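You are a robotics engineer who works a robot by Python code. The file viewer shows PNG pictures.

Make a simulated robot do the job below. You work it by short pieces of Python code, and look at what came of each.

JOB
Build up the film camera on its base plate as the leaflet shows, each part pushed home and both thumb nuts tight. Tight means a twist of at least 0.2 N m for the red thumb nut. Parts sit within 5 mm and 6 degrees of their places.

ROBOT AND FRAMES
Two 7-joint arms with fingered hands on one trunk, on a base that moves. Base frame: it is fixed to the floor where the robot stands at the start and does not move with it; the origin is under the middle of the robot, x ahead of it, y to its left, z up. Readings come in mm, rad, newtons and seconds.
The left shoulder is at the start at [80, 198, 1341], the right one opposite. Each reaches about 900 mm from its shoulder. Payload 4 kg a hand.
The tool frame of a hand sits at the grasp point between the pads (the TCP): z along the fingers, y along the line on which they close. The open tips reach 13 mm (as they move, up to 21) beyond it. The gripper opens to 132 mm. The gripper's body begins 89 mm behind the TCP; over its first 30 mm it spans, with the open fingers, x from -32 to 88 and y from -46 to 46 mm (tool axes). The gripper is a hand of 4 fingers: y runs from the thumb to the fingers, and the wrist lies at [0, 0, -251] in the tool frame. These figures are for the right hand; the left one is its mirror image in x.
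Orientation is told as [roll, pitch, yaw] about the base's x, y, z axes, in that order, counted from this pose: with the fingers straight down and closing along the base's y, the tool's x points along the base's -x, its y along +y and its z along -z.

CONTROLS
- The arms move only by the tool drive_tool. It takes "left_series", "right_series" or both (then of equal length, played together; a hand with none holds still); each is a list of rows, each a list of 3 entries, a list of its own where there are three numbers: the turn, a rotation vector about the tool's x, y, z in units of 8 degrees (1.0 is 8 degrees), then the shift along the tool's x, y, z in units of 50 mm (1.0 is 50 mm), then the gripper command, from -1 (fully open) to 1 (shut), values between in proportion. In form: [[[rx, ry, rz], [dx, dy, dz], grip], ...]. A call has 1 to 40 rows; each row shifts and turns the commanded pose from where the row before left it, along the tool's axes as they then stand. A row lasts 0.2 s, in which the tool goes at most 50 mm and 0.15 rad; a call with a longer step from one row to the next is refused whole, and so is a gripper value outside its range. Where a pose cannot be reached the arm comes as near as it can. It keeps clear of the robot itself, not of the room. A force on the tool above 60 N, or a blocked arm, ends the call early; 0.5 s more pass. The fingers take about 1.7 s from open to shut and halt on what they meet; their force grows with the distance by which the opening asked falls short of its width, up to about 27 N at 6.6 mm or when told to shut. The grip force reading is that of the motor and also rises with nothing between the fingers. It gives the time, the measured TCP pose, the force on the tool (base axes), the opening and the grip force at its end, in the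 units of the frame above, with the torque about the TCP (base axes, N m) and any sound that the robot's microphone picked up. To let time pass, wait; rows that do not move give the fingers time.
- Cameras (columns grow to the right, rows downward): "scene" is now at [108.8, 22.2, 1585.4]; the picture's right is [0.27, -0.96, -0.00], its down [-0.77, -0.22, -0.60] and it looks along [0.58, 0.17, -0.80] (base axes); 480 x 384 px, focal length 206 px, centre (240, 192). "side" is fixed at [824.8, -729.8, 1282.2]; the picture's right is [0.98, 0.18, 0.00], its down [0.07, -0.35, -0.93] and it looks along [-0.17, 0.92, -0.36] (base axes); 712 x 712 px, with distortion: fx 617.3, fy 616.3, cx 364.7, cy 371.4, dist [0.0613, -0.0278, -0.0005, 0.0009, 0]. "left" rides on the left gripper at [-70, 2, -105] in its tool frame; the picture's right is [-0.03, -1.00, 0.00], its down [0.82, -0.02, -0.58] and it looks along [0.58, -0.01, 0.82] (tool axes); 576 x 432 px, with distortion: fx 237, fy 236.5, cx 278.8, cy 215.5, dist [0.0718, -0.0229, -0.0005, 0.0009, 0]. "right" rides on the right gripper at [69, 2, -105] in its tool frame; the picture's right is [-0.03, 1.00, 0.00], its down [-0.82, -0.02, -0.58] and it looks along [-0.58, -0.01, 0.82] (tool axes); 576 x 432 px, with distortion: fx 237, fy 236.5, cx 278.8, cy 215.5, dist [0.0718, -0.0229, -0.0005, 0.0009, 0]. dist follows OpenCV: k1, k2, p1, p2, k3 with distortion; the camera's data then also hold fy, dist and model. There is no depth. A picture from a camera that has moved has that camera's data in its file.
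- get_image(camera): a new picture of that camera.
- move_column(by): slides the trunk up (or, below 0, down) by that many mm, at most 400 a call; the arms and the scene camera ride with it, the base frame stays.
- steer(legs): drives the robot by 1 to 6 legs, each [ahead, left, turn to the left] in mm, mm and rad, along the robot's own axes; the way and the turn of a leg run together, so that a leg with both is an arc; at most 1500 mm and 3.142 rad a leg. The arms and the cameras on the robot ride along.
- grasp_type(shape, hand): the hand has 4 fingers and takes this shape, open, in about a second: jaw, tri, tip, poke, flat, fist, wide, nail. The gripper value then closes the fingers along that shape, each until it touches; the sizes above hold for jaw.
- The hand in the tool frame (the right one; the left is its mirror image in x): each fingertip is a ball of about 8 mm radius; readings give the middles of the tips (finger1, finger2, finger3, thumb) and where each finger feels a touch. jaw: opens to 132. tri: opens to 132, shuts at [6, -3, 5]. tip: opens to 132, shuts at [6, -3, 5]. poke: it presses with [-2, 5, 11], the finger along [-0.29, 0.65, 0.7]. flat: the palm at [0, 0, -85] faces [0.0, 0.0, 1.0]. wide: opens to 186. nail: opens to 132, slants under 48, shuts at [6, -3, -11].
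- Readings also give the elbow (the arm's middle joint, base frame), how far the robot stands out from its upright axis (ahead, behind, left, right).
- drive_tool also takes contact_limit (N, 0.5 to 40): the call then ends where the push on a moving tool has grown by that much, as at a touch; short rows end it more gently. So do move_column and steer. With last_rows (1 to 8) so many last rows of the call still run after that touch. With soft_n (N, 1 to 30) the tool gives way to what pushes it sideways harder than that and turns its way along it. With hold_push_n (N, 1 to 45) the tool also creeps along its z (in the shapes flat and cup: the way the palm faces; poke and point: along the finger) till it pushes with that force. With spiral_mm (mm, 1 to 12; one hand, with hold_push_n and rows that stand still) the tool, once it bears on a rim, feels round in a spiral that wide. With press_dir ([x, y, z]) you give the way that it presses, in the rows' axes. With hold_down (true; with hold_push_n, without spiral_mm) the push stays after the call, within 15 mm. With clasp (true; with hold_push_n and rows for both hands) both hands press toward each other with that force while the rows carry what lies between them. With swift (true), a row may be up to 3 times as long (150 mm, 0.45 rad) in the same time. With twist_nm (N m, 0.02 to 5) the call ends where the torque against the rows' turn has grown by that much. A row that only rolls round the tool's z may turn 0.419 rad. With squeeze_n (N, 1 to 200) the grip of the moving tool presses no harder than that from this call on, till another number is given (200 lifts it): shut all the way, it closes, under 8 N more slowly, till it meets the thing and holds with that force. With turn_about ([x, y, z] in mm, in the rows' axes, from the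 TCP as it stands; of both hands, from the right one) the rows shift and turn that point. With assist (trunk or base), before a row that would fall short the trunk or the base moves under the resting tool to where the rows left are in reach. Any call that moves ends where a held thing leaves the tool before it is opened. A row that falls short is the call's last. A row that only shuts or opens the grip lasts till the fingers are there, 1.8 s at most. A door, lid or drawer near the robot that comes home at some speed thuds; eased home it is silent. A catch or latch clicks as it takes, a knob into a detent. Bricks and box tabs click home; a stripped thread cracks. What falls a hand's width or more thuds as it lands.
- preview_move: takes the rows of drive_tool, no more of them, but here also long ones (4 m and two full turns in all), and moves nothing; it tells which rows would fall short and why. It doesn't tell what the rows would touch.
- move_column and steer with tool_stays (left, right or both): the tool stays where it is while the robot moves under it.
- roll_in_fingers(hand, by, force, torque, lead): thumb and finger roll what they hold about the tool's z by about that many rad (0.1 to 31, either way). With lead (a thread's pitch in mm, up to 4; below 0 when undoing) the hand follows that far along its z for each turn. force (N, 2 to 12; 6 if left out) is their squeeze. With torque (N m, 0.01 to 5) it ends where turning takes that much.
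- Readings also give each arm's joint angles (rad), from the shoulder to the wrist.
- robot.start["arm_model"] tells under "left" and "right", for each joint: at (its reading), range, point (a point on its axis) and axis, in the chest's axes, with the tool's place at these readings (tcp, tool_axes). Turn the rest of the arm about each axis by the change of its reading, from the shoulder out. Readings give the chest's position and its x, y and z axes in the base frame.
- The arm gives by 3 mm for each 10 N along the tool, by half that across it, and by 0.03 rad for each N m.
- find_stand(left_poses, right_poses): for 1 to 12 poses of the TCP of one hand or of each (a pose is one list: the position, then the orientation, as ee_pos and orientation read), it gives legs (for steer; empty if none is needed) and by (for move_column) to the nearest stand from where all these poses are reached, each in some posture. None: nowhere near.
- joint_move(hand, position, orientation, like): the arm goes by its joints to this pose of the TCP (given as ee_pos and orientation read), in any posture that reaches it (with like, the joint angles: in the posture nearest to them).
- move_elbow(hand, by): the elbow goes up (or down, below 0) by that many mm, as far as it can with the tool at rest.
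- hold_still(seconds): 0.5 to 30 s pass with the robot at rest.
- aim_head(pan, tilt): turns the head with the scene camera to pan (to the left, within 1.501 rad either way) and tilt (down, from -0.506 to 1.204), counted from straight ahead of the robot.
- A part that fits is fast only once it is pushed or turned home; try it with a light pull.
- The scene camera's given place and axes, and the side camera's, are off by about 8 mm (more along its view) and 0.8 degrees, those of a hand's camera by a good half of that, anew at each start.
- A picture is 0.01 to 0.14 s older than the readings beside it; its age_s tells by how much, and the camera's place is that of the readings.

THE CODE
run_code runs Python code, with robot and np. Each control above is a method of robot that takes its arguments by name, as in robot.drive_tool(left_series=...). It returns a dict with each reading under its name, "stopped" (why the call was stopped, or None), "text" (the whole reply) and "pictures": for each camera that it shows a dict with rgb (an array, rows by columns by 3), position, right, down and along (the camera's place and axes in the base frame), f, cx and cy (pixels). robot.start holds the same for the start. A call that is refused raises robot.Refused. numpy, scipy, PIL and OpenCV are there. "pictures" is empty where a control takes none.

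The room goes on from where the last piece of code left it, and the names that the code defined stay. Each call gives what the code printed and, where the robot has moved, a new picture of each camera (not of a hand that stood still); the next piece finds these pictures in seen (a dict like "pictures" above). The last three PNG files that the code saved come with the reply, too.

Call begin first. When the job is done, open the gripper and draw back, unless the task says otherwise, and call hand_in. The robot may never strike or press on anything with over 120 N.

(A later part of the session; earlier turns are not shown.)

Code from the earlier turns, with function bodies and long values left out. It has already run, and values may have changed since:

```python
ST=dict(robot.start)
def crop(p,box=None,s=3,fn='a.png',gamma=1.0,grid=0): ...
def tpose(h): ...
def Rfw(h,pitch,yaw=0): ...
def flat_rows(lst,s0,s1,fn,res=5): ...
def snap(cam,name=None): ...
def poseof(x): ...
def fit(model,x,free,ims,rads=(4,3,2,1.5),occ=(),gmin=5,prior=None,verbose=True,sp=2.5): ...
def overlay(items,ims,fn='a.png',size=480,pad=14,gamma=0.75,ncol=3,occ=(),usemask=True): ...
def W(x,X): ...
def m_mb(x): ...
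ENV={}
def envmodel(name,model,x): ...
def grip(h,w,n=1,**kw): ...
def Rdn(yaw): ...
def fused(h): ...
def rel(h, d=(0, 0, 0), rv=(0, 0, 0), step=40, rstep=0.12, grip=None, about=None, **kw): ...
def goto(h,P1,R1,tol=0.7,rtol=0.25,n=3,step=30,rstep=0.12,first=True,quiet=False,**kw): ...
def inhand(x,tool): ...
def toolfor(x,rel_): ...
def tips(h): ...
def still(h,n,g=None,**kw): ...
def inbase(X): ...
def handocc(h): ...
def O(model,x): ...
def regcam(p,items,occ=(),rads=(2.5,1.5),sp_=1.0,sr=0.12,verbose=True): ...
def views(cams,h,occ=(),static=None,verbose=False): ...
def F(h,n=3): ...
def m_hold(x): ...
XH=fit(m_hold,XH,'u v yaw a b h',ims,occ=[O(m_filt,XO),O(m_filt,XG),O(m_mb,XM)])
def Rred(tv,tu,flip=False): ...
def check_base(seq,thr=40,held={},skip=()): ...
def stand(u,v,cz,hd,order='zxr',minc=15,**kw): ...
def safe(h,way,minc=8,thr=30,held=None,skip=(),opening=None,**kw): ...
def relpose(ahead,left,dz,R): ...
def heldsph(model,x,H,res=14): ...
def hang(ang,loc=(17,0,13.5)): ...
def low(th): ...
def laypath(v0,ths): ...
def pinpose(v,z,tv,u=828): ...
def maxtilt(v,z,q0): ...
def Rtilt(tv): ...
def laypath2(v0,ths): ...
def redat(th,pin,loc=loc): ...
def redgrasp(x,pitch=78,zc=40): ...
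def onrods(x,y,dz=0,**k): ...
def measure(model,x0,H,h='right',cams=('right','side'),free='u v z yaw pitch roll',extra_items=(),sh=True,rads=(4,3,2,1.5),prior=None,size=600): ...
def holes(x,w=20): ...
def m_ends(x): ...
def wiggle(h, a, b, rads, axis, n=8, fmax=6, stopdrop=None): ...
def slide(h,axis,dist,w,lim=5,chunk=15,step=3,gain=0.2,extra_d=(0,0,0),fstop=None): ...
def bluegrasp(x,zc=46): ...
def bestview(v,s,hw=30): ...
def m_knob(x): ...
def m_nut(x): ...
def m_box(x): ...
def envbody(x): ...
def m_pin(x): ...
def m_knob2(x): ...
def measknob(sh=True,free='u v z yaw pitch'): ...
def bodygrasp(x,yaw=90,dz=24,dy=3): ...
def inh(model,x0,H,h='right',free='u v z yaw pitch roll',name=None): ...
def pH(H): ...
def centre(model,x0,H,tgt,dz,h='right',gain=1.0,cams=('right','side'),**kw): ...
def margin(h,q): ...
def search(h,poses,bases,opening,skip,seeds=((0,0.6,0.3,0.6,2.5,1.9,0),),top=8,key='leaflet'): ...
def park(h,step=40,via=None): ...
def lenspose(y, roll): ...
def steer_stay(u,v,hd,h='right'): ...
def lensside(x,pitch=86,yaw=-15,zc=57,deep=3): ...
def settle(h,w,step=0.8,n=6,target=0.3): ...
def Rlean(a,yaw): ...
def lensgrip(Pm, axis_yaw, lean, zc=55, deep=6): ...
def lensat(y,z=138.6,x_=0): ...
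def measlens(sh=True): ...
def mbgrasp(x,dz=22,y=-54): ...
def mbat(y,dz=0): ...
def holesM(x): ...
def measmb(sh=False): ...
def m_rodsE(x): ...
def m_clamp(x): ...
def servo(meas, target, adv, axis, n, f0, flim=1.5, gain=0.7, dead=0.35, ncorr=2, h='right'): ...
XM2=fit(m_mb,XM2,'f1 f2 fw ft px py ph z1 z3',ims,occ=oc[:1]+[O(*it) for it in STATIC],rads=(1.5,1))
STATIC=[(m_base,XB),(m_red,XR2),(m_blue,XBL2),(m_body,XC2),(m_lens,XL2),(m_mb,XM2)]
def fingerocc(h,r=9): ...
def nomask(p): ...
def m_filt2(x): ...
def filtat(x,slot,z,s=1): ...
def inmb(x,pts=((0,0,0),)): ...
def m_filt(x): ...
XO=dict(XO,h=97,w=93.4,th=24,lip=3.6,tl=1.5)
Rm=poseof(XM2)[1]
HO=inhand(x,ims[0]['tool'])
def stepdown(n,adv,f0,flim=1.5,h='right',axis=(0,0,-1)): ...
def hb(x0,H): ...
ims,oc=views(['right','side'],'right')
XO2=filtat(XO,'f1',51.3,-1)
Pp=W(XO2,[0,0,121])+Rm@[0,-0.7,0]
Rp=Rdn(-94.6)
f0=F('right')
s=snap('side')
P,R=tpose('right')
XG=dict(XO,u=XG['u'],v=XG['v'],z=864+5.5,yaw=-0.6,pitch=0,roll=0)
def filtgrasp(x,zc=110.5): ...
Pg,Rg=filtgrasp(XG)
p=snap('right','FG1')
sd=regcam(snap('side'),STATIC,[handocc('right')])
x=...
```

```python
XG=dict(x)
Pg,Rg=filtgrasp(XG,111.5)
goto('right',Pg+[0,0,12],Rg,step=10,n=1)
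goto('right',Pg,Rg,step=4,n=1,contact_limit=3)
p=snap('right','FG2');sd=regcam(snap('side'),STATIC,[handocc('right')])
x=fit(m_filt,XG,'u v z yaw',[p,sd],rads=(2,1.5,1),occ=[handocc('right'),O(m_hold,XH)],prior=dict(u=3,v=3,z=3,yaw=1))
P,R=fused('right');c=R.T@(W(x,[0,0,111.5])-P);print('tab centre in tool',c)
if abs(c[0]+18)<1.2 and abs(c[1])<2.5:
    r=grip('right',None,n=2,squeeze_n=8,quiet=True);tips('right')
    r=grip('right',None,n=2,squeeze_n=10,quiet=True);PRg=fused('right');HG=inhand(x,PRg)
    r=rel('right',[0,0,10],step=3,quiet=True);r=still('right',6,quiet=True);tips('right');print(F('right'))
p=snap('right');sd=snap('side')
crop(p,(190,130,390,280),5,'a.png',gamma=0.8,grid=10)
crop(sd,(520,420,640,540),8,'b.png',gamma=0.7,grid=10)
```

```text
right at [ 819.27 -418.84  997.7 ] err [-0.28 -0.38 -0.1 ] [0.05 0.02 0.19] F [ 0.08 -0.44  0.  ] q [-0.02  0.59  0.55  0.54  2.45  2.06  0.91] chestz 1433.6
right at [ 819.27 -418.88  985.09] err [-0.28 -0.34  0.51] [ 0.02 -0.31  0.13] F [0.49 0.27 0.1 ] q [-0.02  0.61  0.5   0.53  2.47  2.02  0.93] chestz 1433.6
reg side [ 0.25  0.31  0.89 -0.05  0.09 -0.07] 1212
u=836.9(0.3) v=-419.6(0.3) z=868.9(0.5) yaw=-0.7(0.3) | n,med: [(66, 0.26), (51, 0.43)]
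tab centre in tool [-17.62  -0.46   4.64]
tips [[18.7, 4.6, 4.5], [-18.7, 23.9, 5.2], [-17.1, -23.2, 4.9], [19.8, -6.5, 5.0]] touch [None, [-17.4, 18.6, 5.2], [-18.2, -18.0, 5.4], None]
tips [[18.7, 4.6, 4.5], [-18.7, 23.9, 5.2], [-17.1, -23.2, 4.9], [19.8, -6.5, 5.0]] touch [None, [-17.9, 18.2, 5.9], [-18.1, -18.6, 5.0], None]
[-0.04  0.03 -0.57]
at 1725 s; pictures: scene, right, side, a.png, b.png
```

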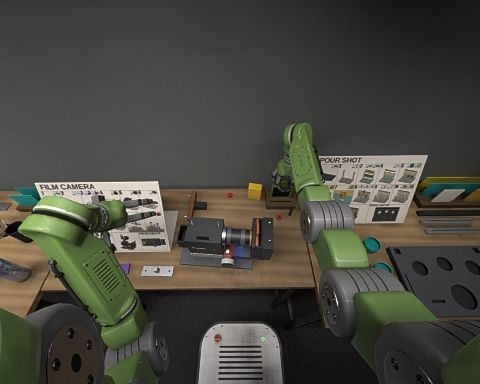

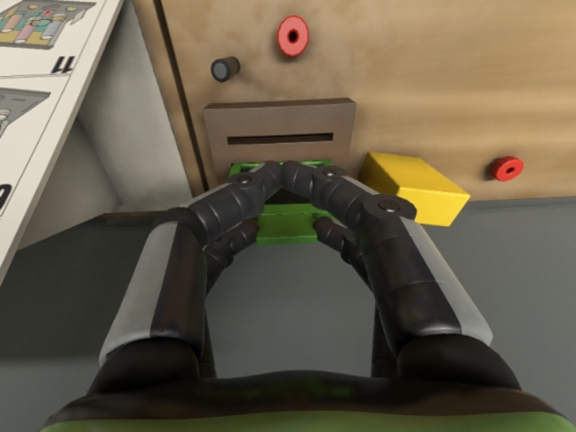

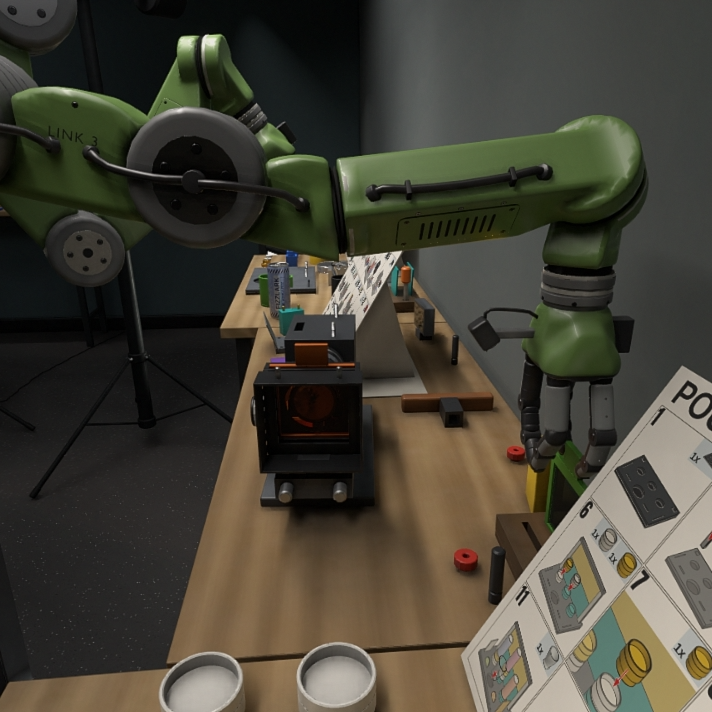

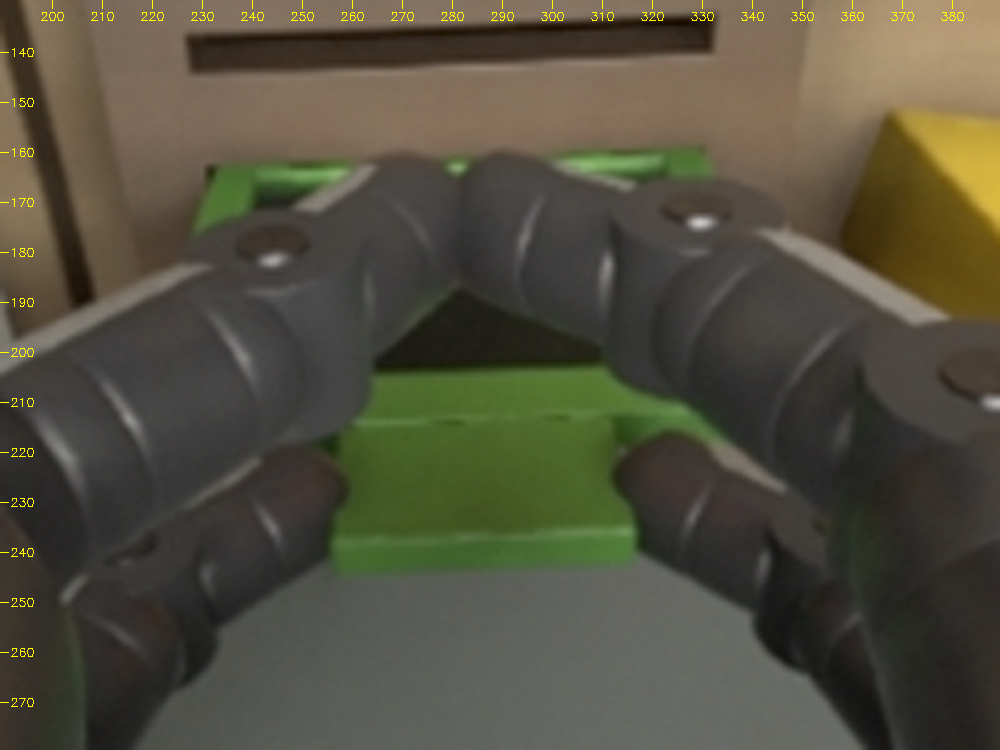

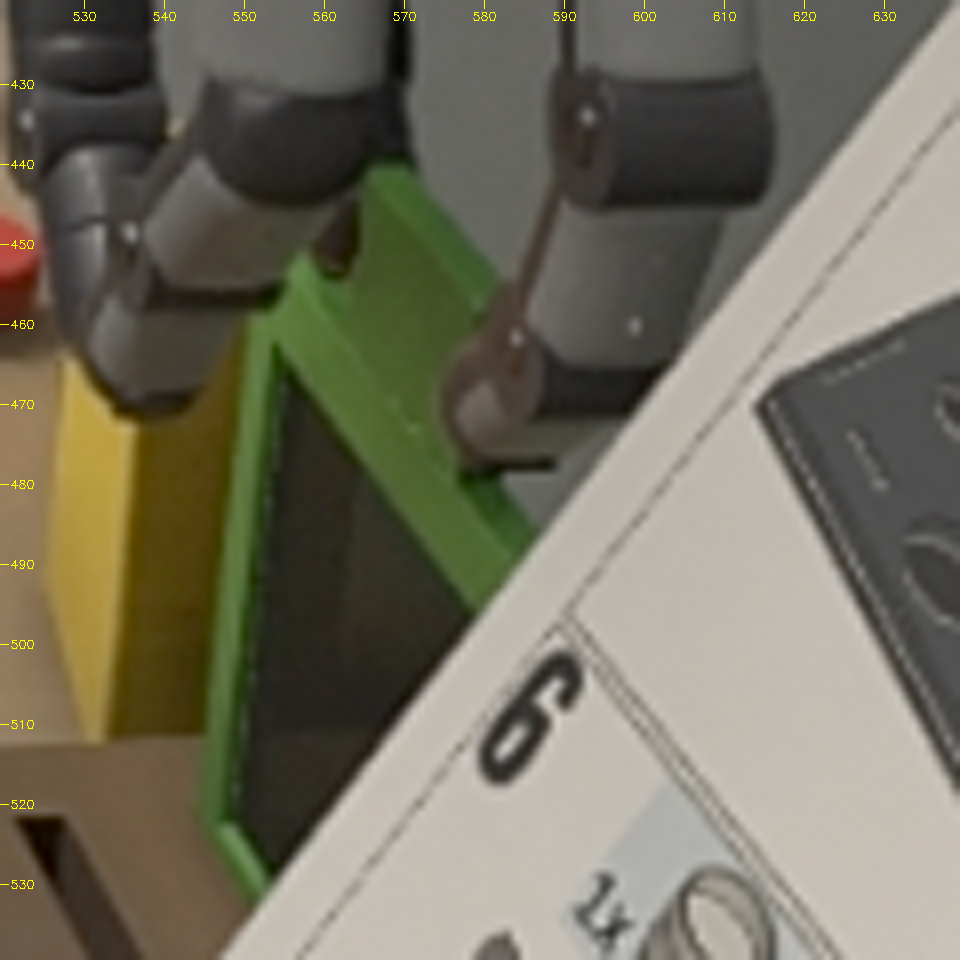

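```python
r=rel('right',[0,0,22],step=4,quiet=True);r=rel('right',[0,0,30],step=6,quiet=True);still('right',3,quiet=True);tips('right')
ENV.pop('green',None)
x,ims=measure(m_filt,XG,HG,sh=False);HG=inhand(x,fused('right'));print(HG[0])
hs=heldsph(m_filt,XG,HG)
P,R=tpose('right')
safe('right',[(P+[-14,22,30],R)],held=hs,step=10,quiet=True)
stand(-60,-300,1430,0,'x',held={'right':hs});tips('right')
Pa,Ra=toolfor(filtat(XG,'f2',172,-1),HG)
way=[([590,-440,1130],Rdn(-50)),([590,-410,1190],Rdn(-94.6)),(Pa+Rm@[0,-8,0],Ra)]
safe('right',way,held=hs,step=15,rstep=0.08,quiet=True);tips('right')
x,ims=measure(m_filt,XG,HG,extra_items=[(m_mb,XM2)])
print(inmb(x,[(0,-47,0),(0,47,0),(0,0,120)]))
```

```text
tips [[18.7, 4.6, 4.5], [-18.7, 23.9, 5.2], [-17.1, -23.2, 4.9], [19.8, -6.5, 5.0]] touch [None, [-17.1, 17.8, 5.0], [-18.3, -17.8, 5.0], None]
u=835.7(0.2) v=-420.0(0.4) z=930.4(0.4) yaw=-1.0(0.2) pitch=1.1(0.2) roll=-1.3(0.4) | n,med: [(84, 0.33), (186, 0.34)]
[-18.23  -0.57 117.76]
check right IKfail [] near {'battery': (21, 0, 'held')} q_end [-0.06  0.51  0.82  0.53  2.26  2.36  0.76]
base check {}
stand (array([ -53.66, -299.89,    0.  ]), np.float64(-0.40107045659157664)) 1433.1
tips [[18.7, 4.6, 4.5], [-18.7, 23.9, 5.2], [-17.1, -23.2, 4.9], [19.8, -6.5, 5.0]] touch [None, [-17.7, 18.1, 4.9], [-18.4, -18.2, 5.4], None]
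check right IKfail [] near {'mb': (11, 2, 'held'), 'orange': (15, 2, 'held')} q_end [-0.38  0.94  0.4   0.7   1.92  2.75  2.39]
tips [[18.7, 4.6, 4.5], [-18.7, 23.9, 5.2], [-17.1, -23.2, 4.9], [19.8, -6.5, 5.0]] touch [None, [-18.1, 17.8, 6.0], [-17.8, -18.2, 4.6], None]
u=586.6(0.2) v=-307.0(0.3) z=1071.5(0.1) yaw=-94.1(0.4) pitch=-2.1(0.2) roll=1.2(0.2) | n,med: [(59, 0.5), (343, 0.36)]
[[-45.34 -58.13 171.86]
 [ 48.63 -57.15 174.14]
 [ -1.32 -51.9  292.83]]
at 1749 s; pictures: scene, right, left, side, a.png
```

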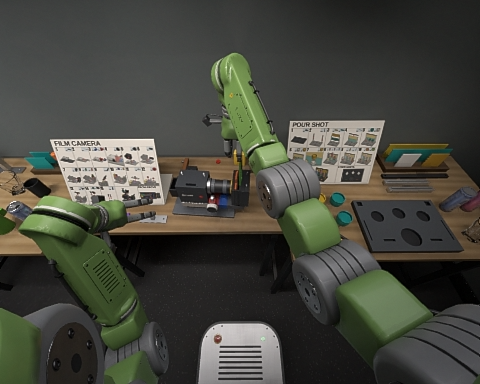

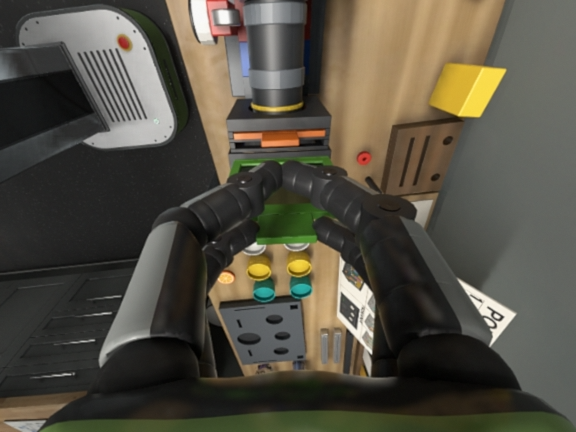

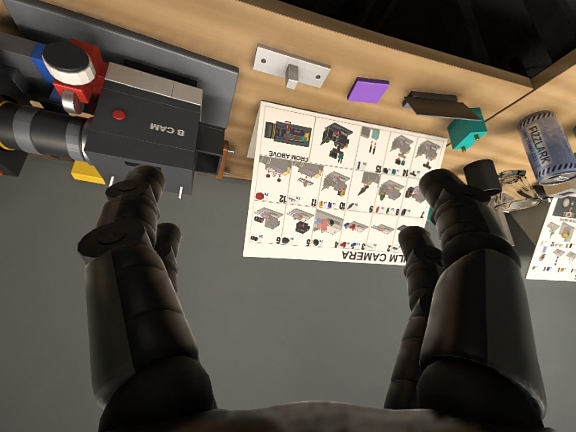

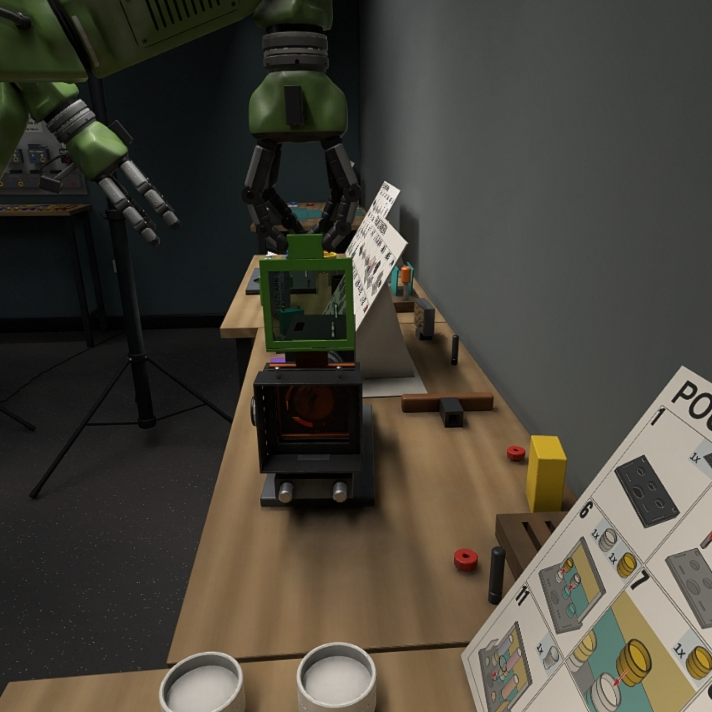

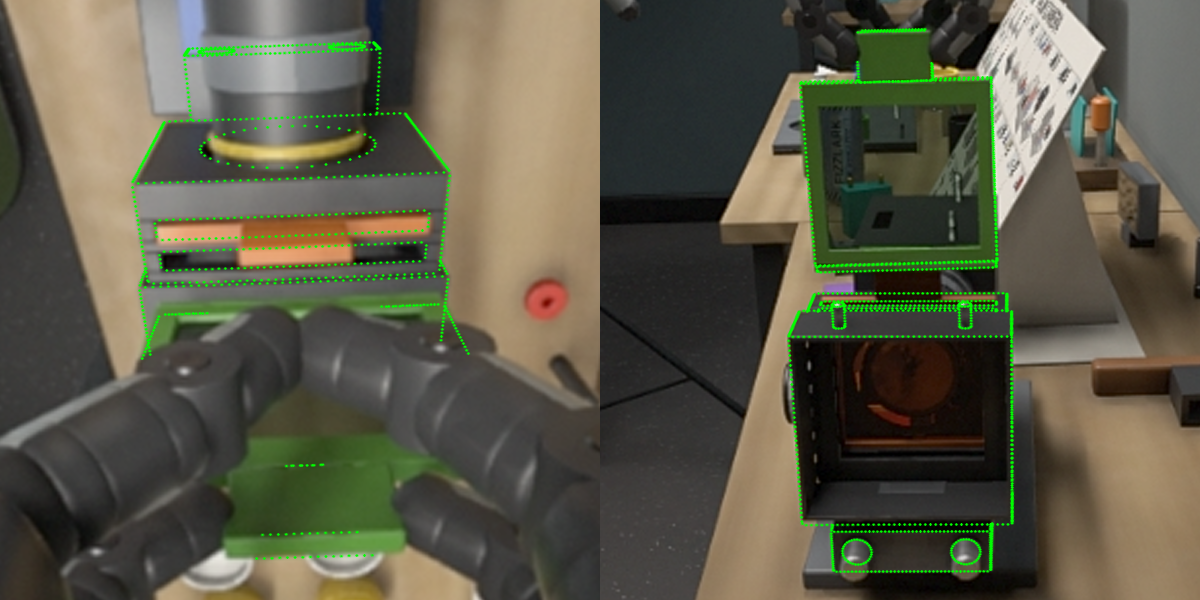

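```python
H0=(HO[0]+[-1,0,0],HO[1])
x,ims=measure(m_filt,XG,H0,rads=(2,1.5,1),sh=False);print(inmb(x,[(0,-47,0),(0,47,0),(0,0,120)]))
HG=inhand(x,ims[0]['tool']);print(HG[0],HO[0])
Pa,Ra=toolfor(dict(filtat(XG,'f2',174,-1),pitch=0.5),HG)
goto('right',Pa,Ra,step=3,n=1)
x,ims=measure(m_filt,XG,HG,rads=(2,1.5,1),extra_items=[(m_mb,XM2)]);print(inmb(x,[(0,-47,0),(0,47,0),(0,0,120)]))
```

```text
u=586.3(0.2) v=-303.6(0.2) z=1070.4(0.1) yaw=-93.9(0.3) pitch=-0.0(0.2) roll=0.8(0.2) | n,med: [(85, 0.36), (283, 0.37)]
[[-45.89 -54.8  171.05]
 [ 48.09 -53.6  172.68]
 [ -1.   -52.81 291.84]]
[-16.26  -0.24 117.88] [-16.33  -0.86 118.41]
right at [ 588.09 -280.07 1190.69] err [-0.6  -0.43 -0.29] [-0.28 -0.23 -0.08] F [-0.17  0.88 -0.6 ] q [-0.37  0.94  0.6   0.41  2.12  2.55  2.58] chestz 1433.1
u=585.6(0.2) v=-296.4(0.2) z=1073.0(0.1) yaw=-94.7(0.3) pitch=0.4(0.2) roll=-0.7(0.2) | n,med: [(84, 0.35), (291, 0.33)]
[[-47.13 -47.02 174.79]
 [ 46.87 -47.22 173.93]
 [  0.98 -46.68 294.35]]
at 1759 s; pictures: scene, right, side, a.png
```

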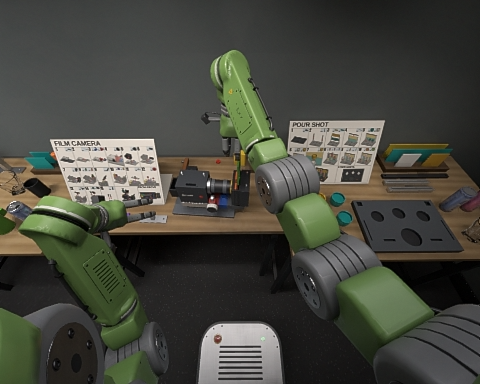

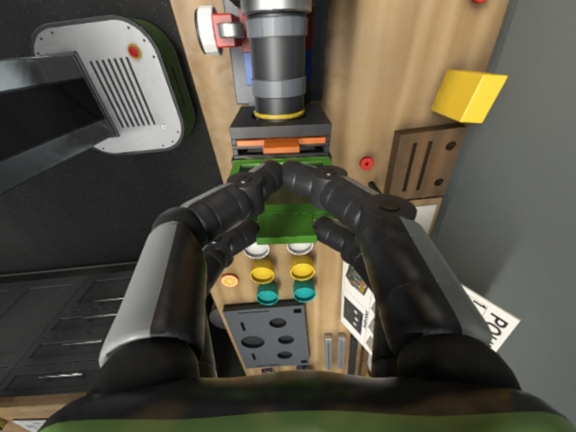

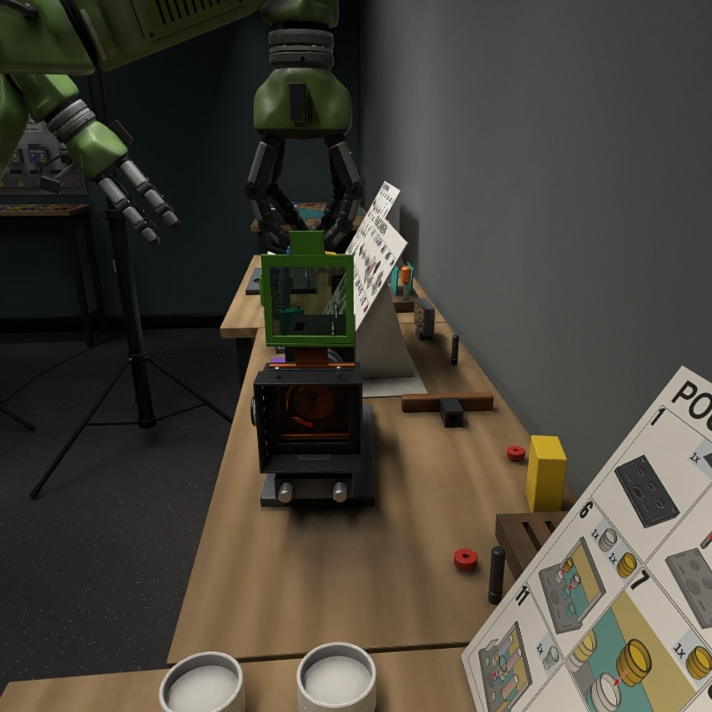

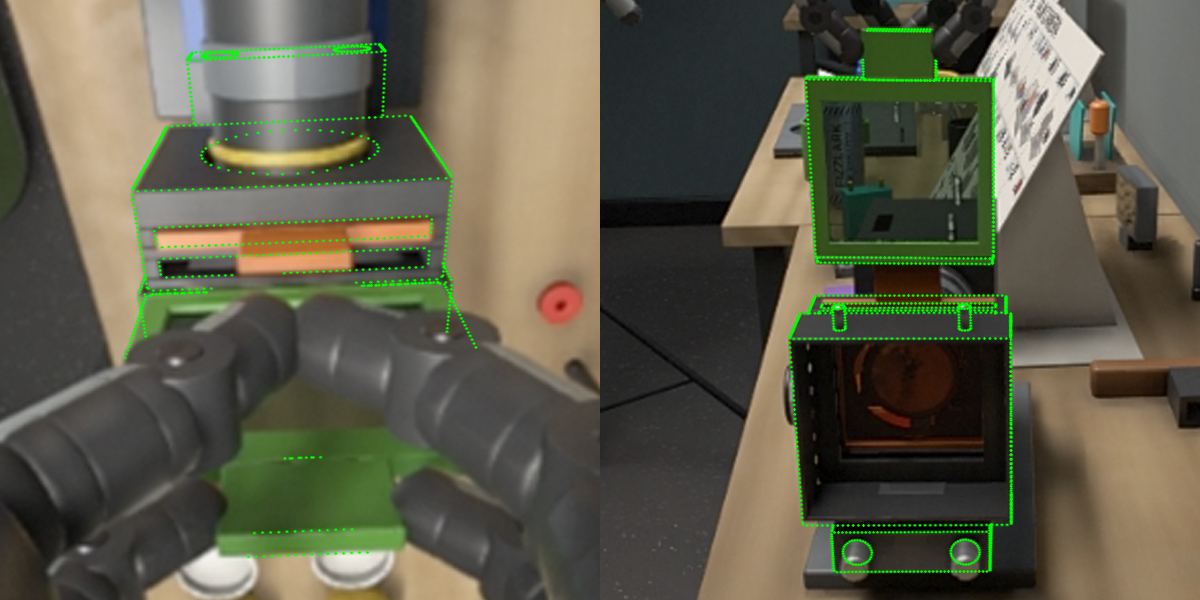

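```python
HG=inhand(x,ims[0]['tool'])
rel('right',Rm@[0.1,-0.9,-21],rv=Rm@[0,-0.4,0],about=W(x,[0,0,0]),step=4,quiet=True,contact_limit=2);still('right',3,quiet=True)
x,ims=measure(m_filt,XG,HG,rads=(2,1.5,1),sh=False);print(inmb(x,[(0,-47,0),(0,47,0),(0,0,120)]))
crop(ims[0],(220,130,345,185),9,'b.png',gamma=0.7,grid=10)
crop(ims[1],(250,335,375,395),9,'c.png',gamma=0.6,grid=10)
```

```text
u=584.8(0.2) v=-296.5(0.2) z=1052.0(0.1) yaw=-94.6(0.3) pitch=0.6(0.2) roll=-0.1(0.2) | n,med: [(81, 0.27), (275, 0.25)]
[[-47.91 -47.51 153.34]
 [ 46.09 -47.47 153.43]
 [ -1.01 -47.46 273.39]]
at 1766 s; pictures: scene, right, side, b.png, c.png
```

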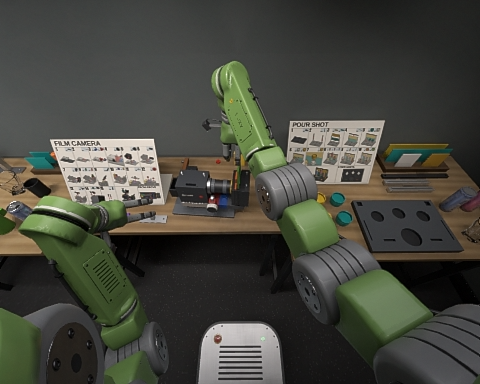

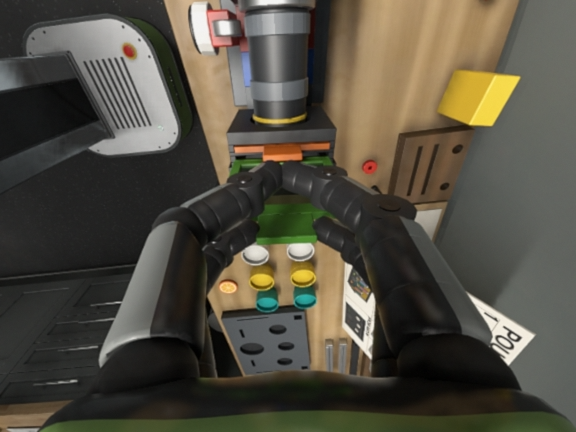

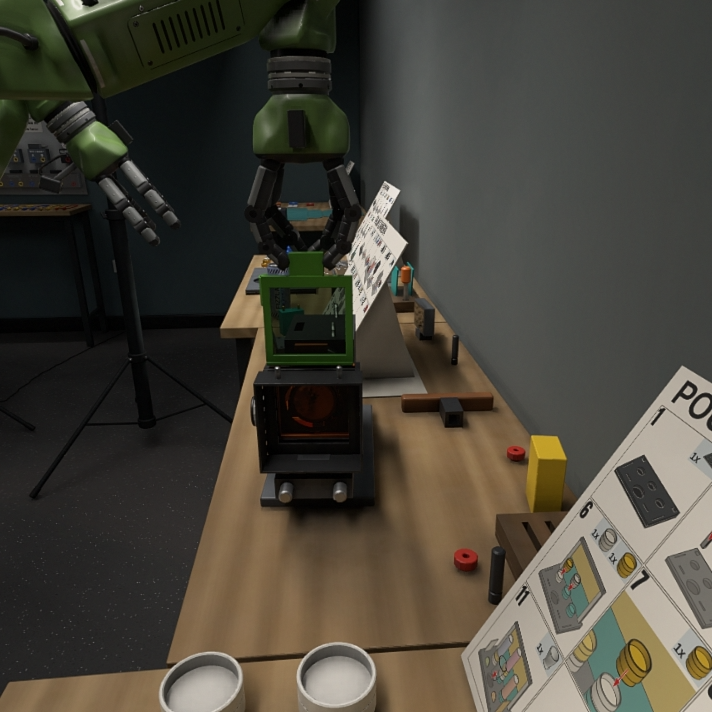

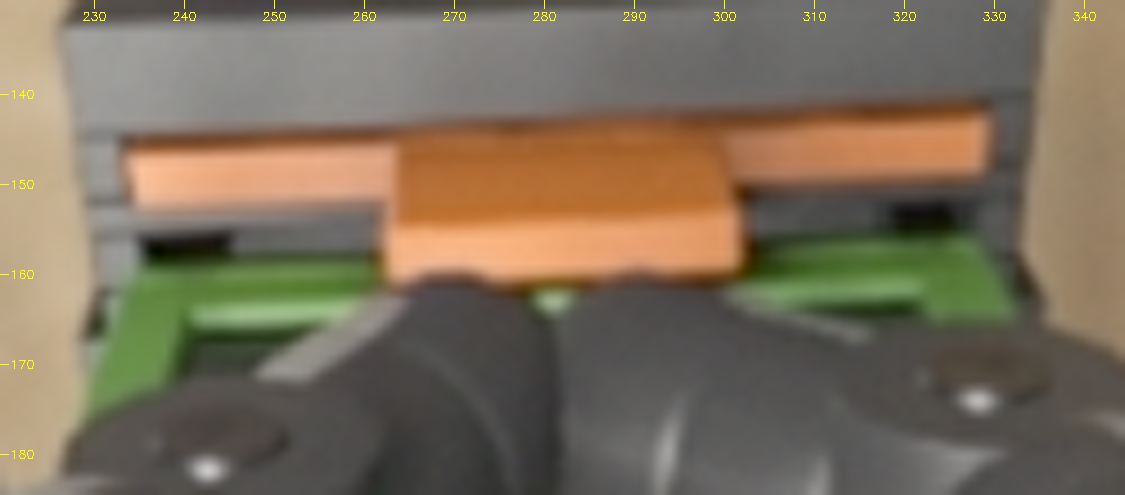

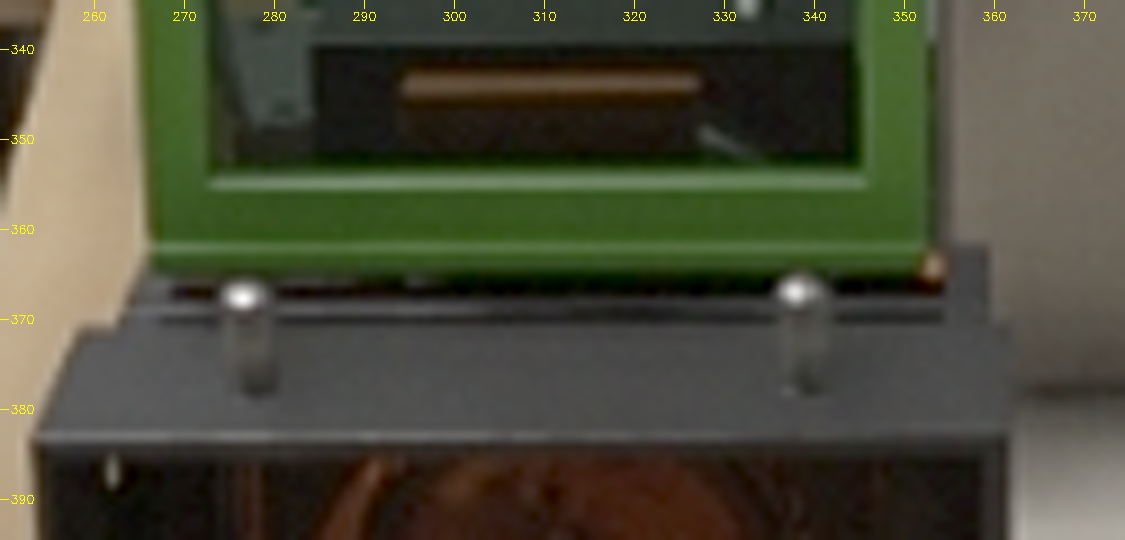

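```python
HG=inhand(x,ims[0]['tool'])
rel('right',Rm@[1.1,-0.6,-3],step=2,quiet=True);f0=F('right');print(inmb(hb(XG,HG),[(0,0,0),(0,0,120)]))
ok=stepdown(9,1.8,f0,1.3);print(inmb(hb(XG,HG),[(0,0,0),(0,0,120)]))
if ok:
    ok=slide('right',[0,0,-1],72,0.6,lim=3,chunk=12,step=3);print(inmb(hb(XG,HG),[(0,0,0),(0,0,120)]))
tips('right')
p=snap('right');s=snap('side');crop(s,(240,300,380,480),5,'c.png',gamma=0.6,grid=10)
```

```text
[[  1.04 -49.32 151.01]
 [  0.98 -49.42 271.01]]
  adv 1.2 F [ 0.23  0.02 -0.57] 
  adv 3.6 F [ 0.26 -0.06  0.08] 
  adv 5.5 F [ 0.1   0.1  -0.21] 
  adv 7.1 F [ 0.23 -0.    0.04] 
  adv 9.2 F [-0.09 -0.05 -0.16] 
  adv 11.8 F [ 0.1   0.05 -0.38] 
  adv 11.7 F [ 0.04  0.56 -0.2 ] 
  adv 15.5 F [ 0.12  0.13 -0.19] 
  adv 17.0 F [ 0.26  0.26 -0.4 ] 
[[  0.31 -49.04 134.12]
 [  0.24 -49.14 254.12]]
  adv 10.5 ax 0.1 lat [-0.34 -0.08  0.  ] M [0.03 0.01 0.01] op 8.4 
  adv 22.4 ax 0.2 lat [-0.24  0.09  0.  ] M [-0.04  0.   -0.04] op 8.4 
  adv 35.4 ax 0.0 lat [-0.11 -0.2   0.  ] M [-0.02  0.01  0.03] op 8.4 
  adv 47.9 ax -0.2 lat [-0.43  0.09  0.  ] M [ 0.02 -0.02 -0.02] op 8.4 
  adv 60.4 ax 0.1 lat [0.   0.08 0.  ] M [0.   0.   0.01] op 8.4 
  adv 71.6 ax -0.1 lat [-0.98 -0.19  0.  ] M [ 0.    0.05 -0.02] op 8.4 
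[[  2.21 -49.85  62.14]
 [  2.29 -50.03 182.14]]
tips [[18.7, 4.6, 4.5], [-18.7, 23.9, 5.2], [-17.1, -23.2, 4.9], [19.8, -6.5, 5.0]] touch None
at 1806 s; pictures: scene, right, side, c.png
```

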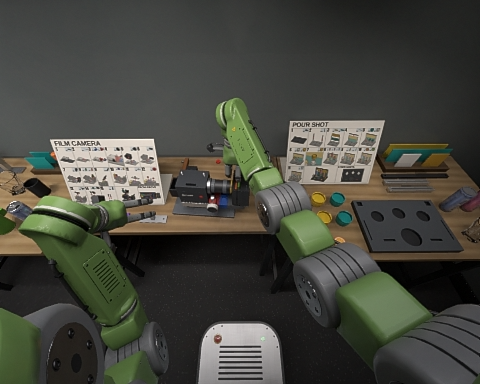

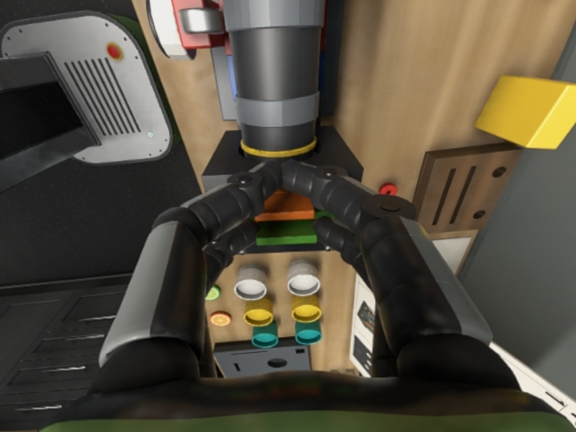

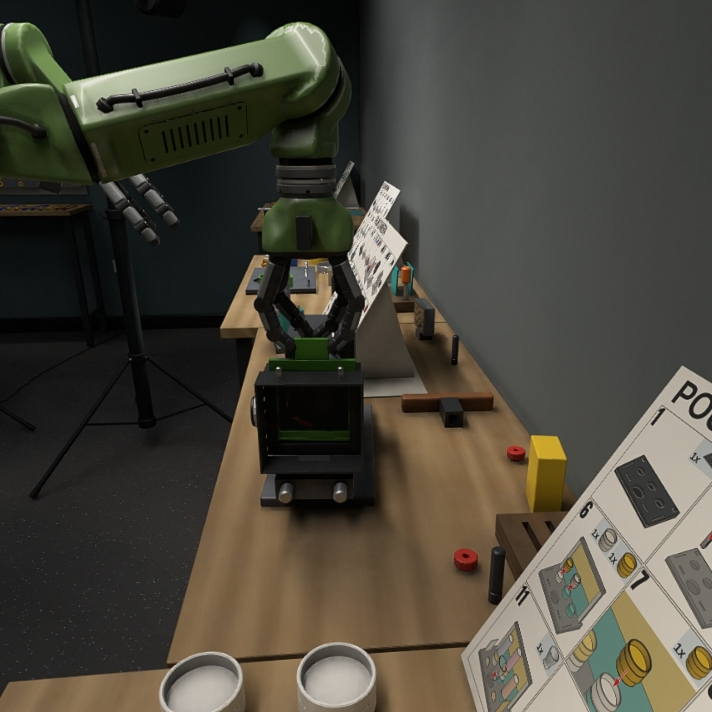

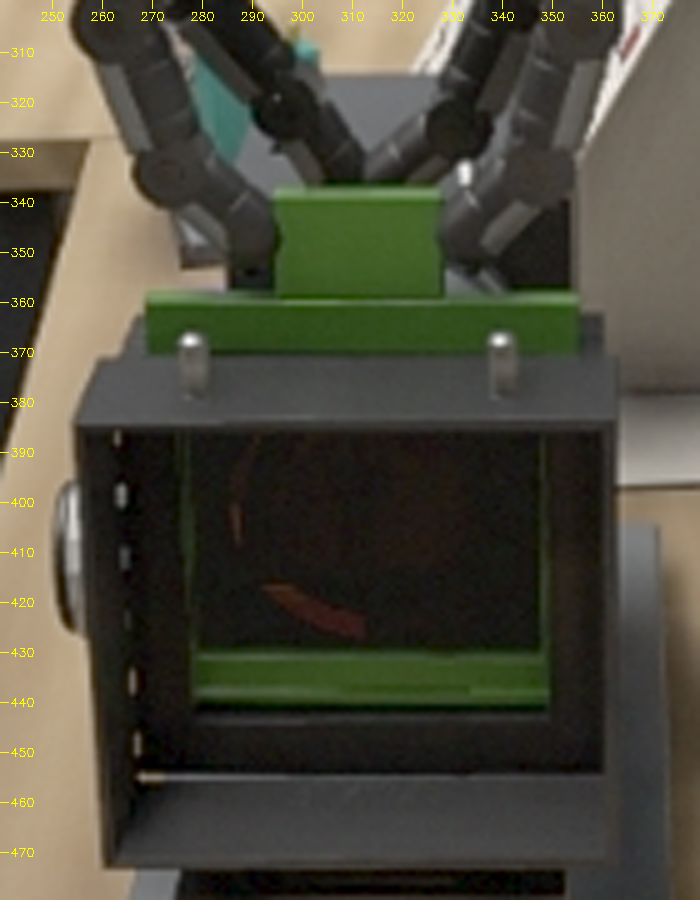

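```python
ST.pop('heard',None)
rel('right',Rm@[-1.8,1.2,-4],step=2,quiet=True);f0=F('right');print(f0,inmb(hb(XG,HG),[(0,0,0),(0,0,120)]))
ok=stepdown(10,1.5,f0,2.5);print(inmb(hb(XG,HG),[(0,0,0),(0,0,120)]))
ok=stepdown(6,1.0,f0,8);print(inmb(hb(XG,HG),[(0,0,0),(0,0,120)]),ST.get('heard'));tips('right')
s=snap('side');crop(s,(240,320,380,480),6,'c.png',gamma=0.6,grid=10)
```

```text
[ 0.18 -0.35 -0.32] [[  1.18 -49.56  58.39]
 [  1.13 -49.59 178.39]]
  adv 1.9 F [-0.38 -0.29 -0.12] 
  adv 2.9 F [-0.13 -0.18 -0.51] 
  adv 3.5 F [-0.3   0.34 -0.32] 
  adv 6.8 F [-0.16 -0.09 -0.29] 
  adv 6.7 F [-0.11  0.03  0.63] 
  adv 8.3 F [-0.63 -0.16  3.05] 
[[  0.48 -49.77  50.41]
 [  0.47 -49.54 170.41]]
  adv 0.2 F [-0.24 -0.21  3.47] 
  adv 0.5 F [-0.38 -0.41  4.9 ] 
  adv 0.3 F [-0.27 -0.57  5.53] 
  adv 0.7 F [ 0.06 -0.6   7.13] 
  adv 0.4 F [-0.37 -0.85  8.18] 
[[  0.75 -49.03  49.71]
 [  0.11 -48.91 169.71]] None
tips [[18.7, 4.6, 4.5], [-18.7, 23.9, 5.2], [-17.1, -23.2, 4.9], [19.8, -6.5, 5.0]] touch None
at 1832 s; pictures: scene, right, side, c.png
```

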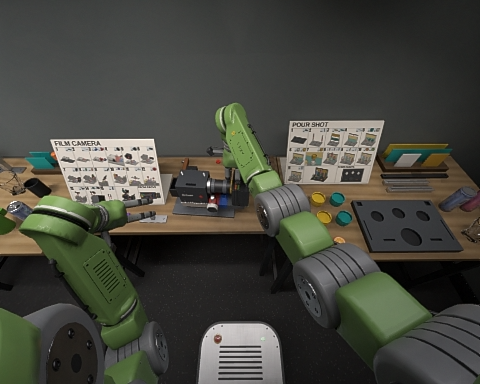

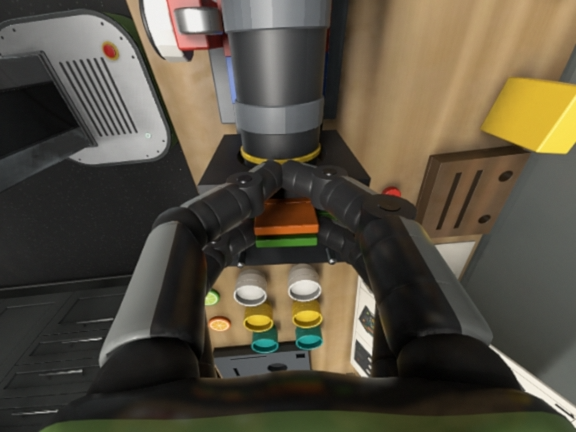

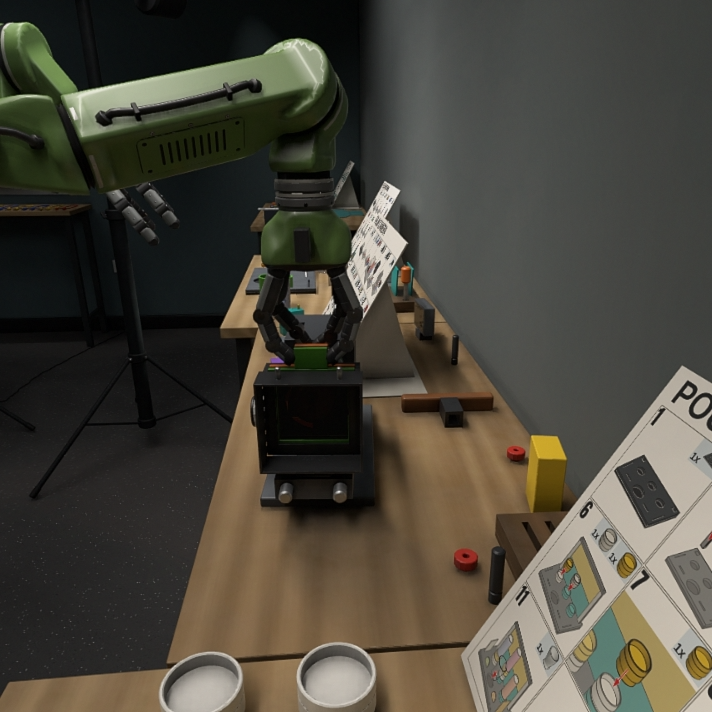

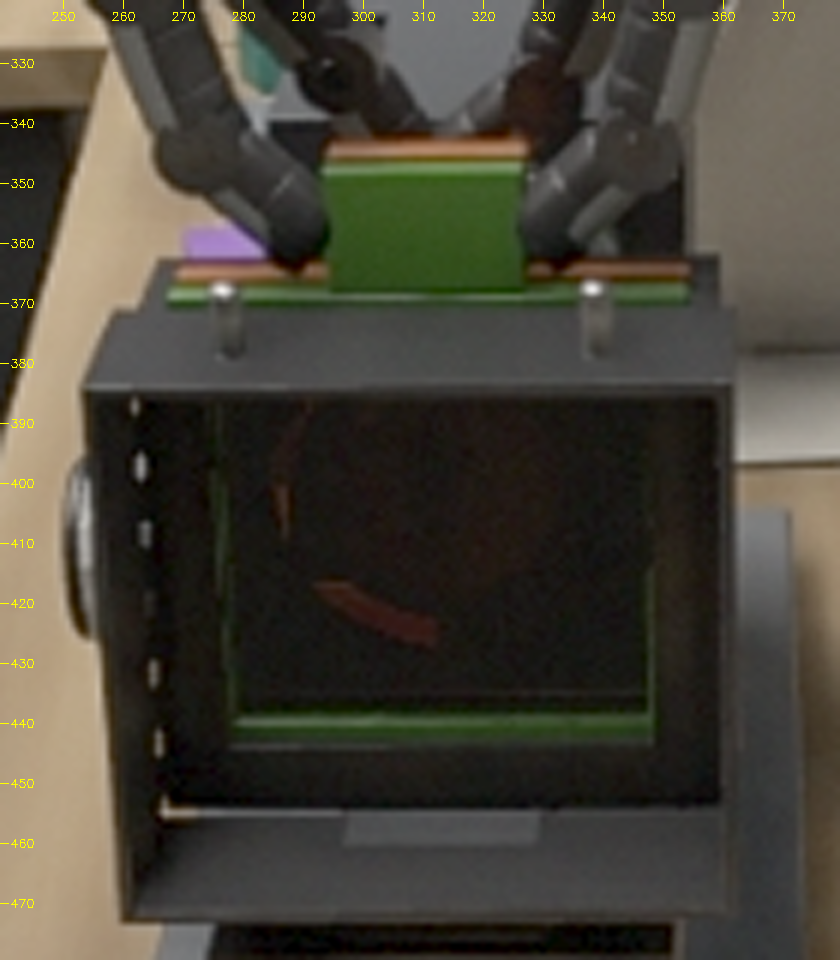

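```python
rel('right',[0,0,3.5],step=2,quiet=True)
grip('right',46,n=2,squeeze_n=200,quiet=True);tips('right')
rel('right',[0,0,45],step=6,quiet=True)
XG2=filtat(XG,'f2',51.3,-1);envmodel('green',m_filt,XG2)
oc=[handocc('right'),O(m_mb,XM2)]
ims=[regcam(snap(c),STATIC[:-1],oc,verbose=True) for c in('right','side')]
xm=fit(m_mb,XM2,'u v z yaw pitch roll',ims,occ=[handocc('right'),O(m_filt,XO2),O(m_filt,XG2)]+[O(*it) for it in STATIC[:-1]],rads=(2,1.5,1),prior=dict(u=1,v=2,z=1,yaw=1,pitch=1,roll=1))
print(inbase(W(xm,[0,0,0])),inbase(W(XM2,[0,0,0])))
overlay([(m_mb,xm),(m_filt,XO2),(m_filt,XG2)],ims,size=600,occ=[handocc('right')])
```

```text
tips [[17.7, 31.6, 4.6], [-18.1, 30.7, 5.7], [-17.6, -31.1, 4.6], [18.8, -30.7, 5.0]] touch None
reg right [-0.09  0.34 -0.55  0.23  0.11 -0.15] 445
reg side [ 0.43  0.03 -0.21  0.02  0.01 -0.05] 490
u=589.7(0.3) v=-248.5(0.3) z=899.1(0.2) yaw=-4.5(0.2) pitch=-0.1(0.1) roll=0.9(0.1) | n,med: [(222, 0.22), (415, 0.34)]
[  0.31 -76.74  39.58] [ -0.22 -75.74  39.65]
at 1838 s; pictures: scene, right, side, a.png
```

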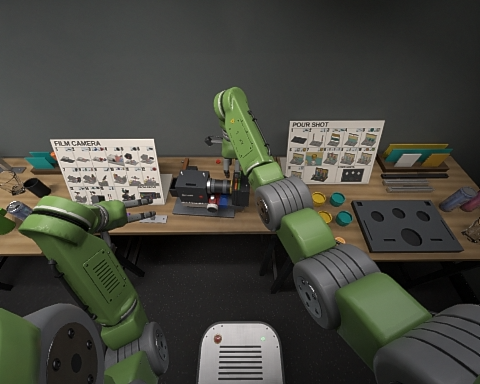

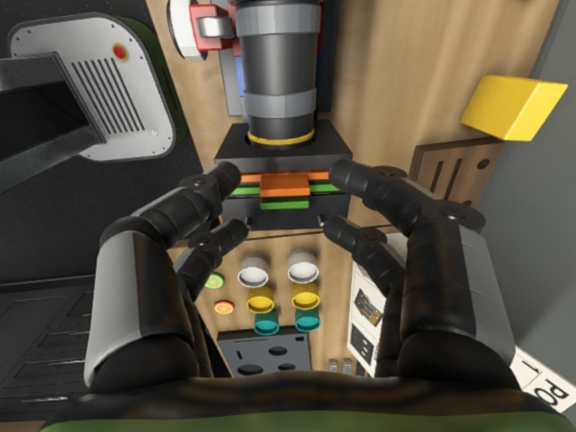

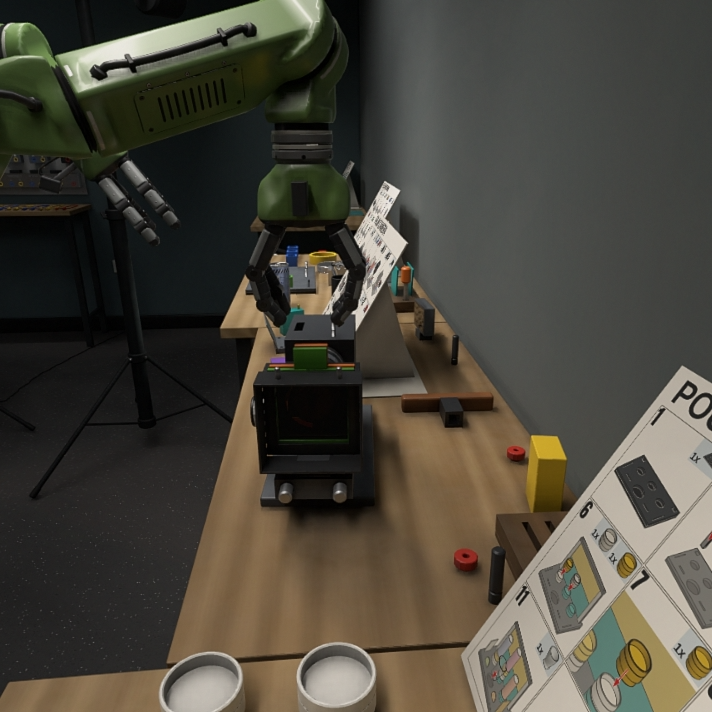

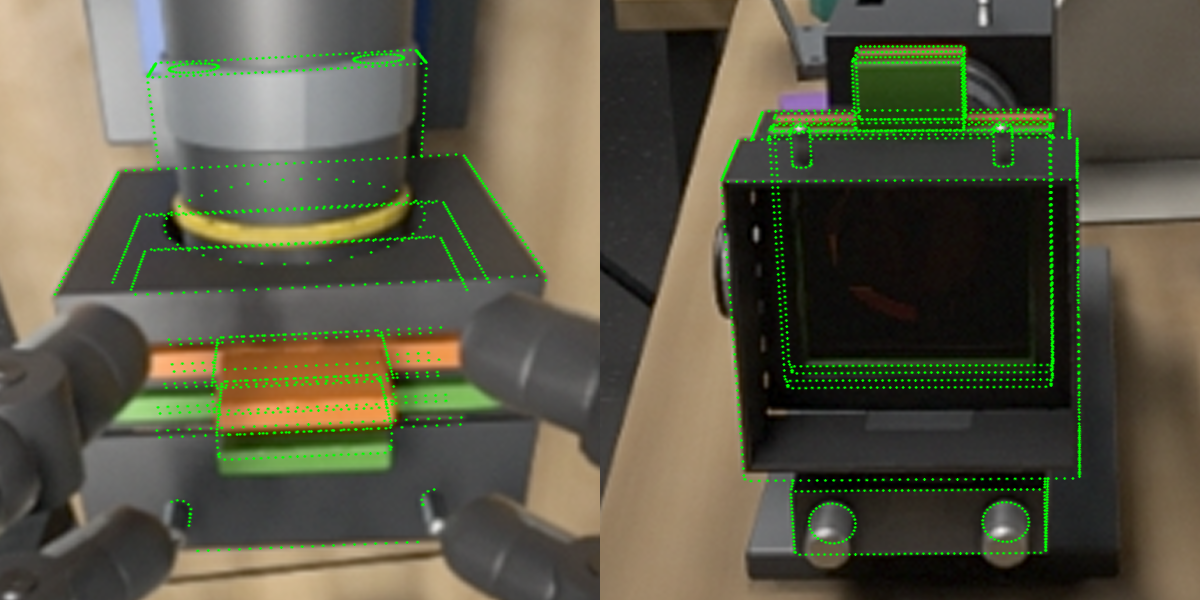

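```python
XM2=dict(XM2,u=589.4,v=-248.4);STATIC[-1]=(m_mb,XM2);XO2=filtat(XO,'f1',51.3,-1);XG2=filtat(XG,'f2',51.3,-1)
envmodel('mb',m_mb,XM2);envmodel('orange',m_filt,XO2);envmodel('green',m_filt,XG2)
park('right',via=[([560,-400,1130],Rdn(-50)),([480,-480,1130],Rfw('right',60,0))])
flat_rows([('row2_0',465,335),('row2_1',335,200),('row2_2',200,50)],32,-62,'a.png')
flat_rows([('row3_2',465,290),('row3_1',290,160),('row3_0',160,50)],-55,-145,'b.png')
```

```text
check right IKfail [] near {'green': (30, 0, 'finger')} q_end [ 0.45 -1.07  1.6   1.74  2.56  2.05  0.74]
at 1845 s; pictures: scene, right, side
```

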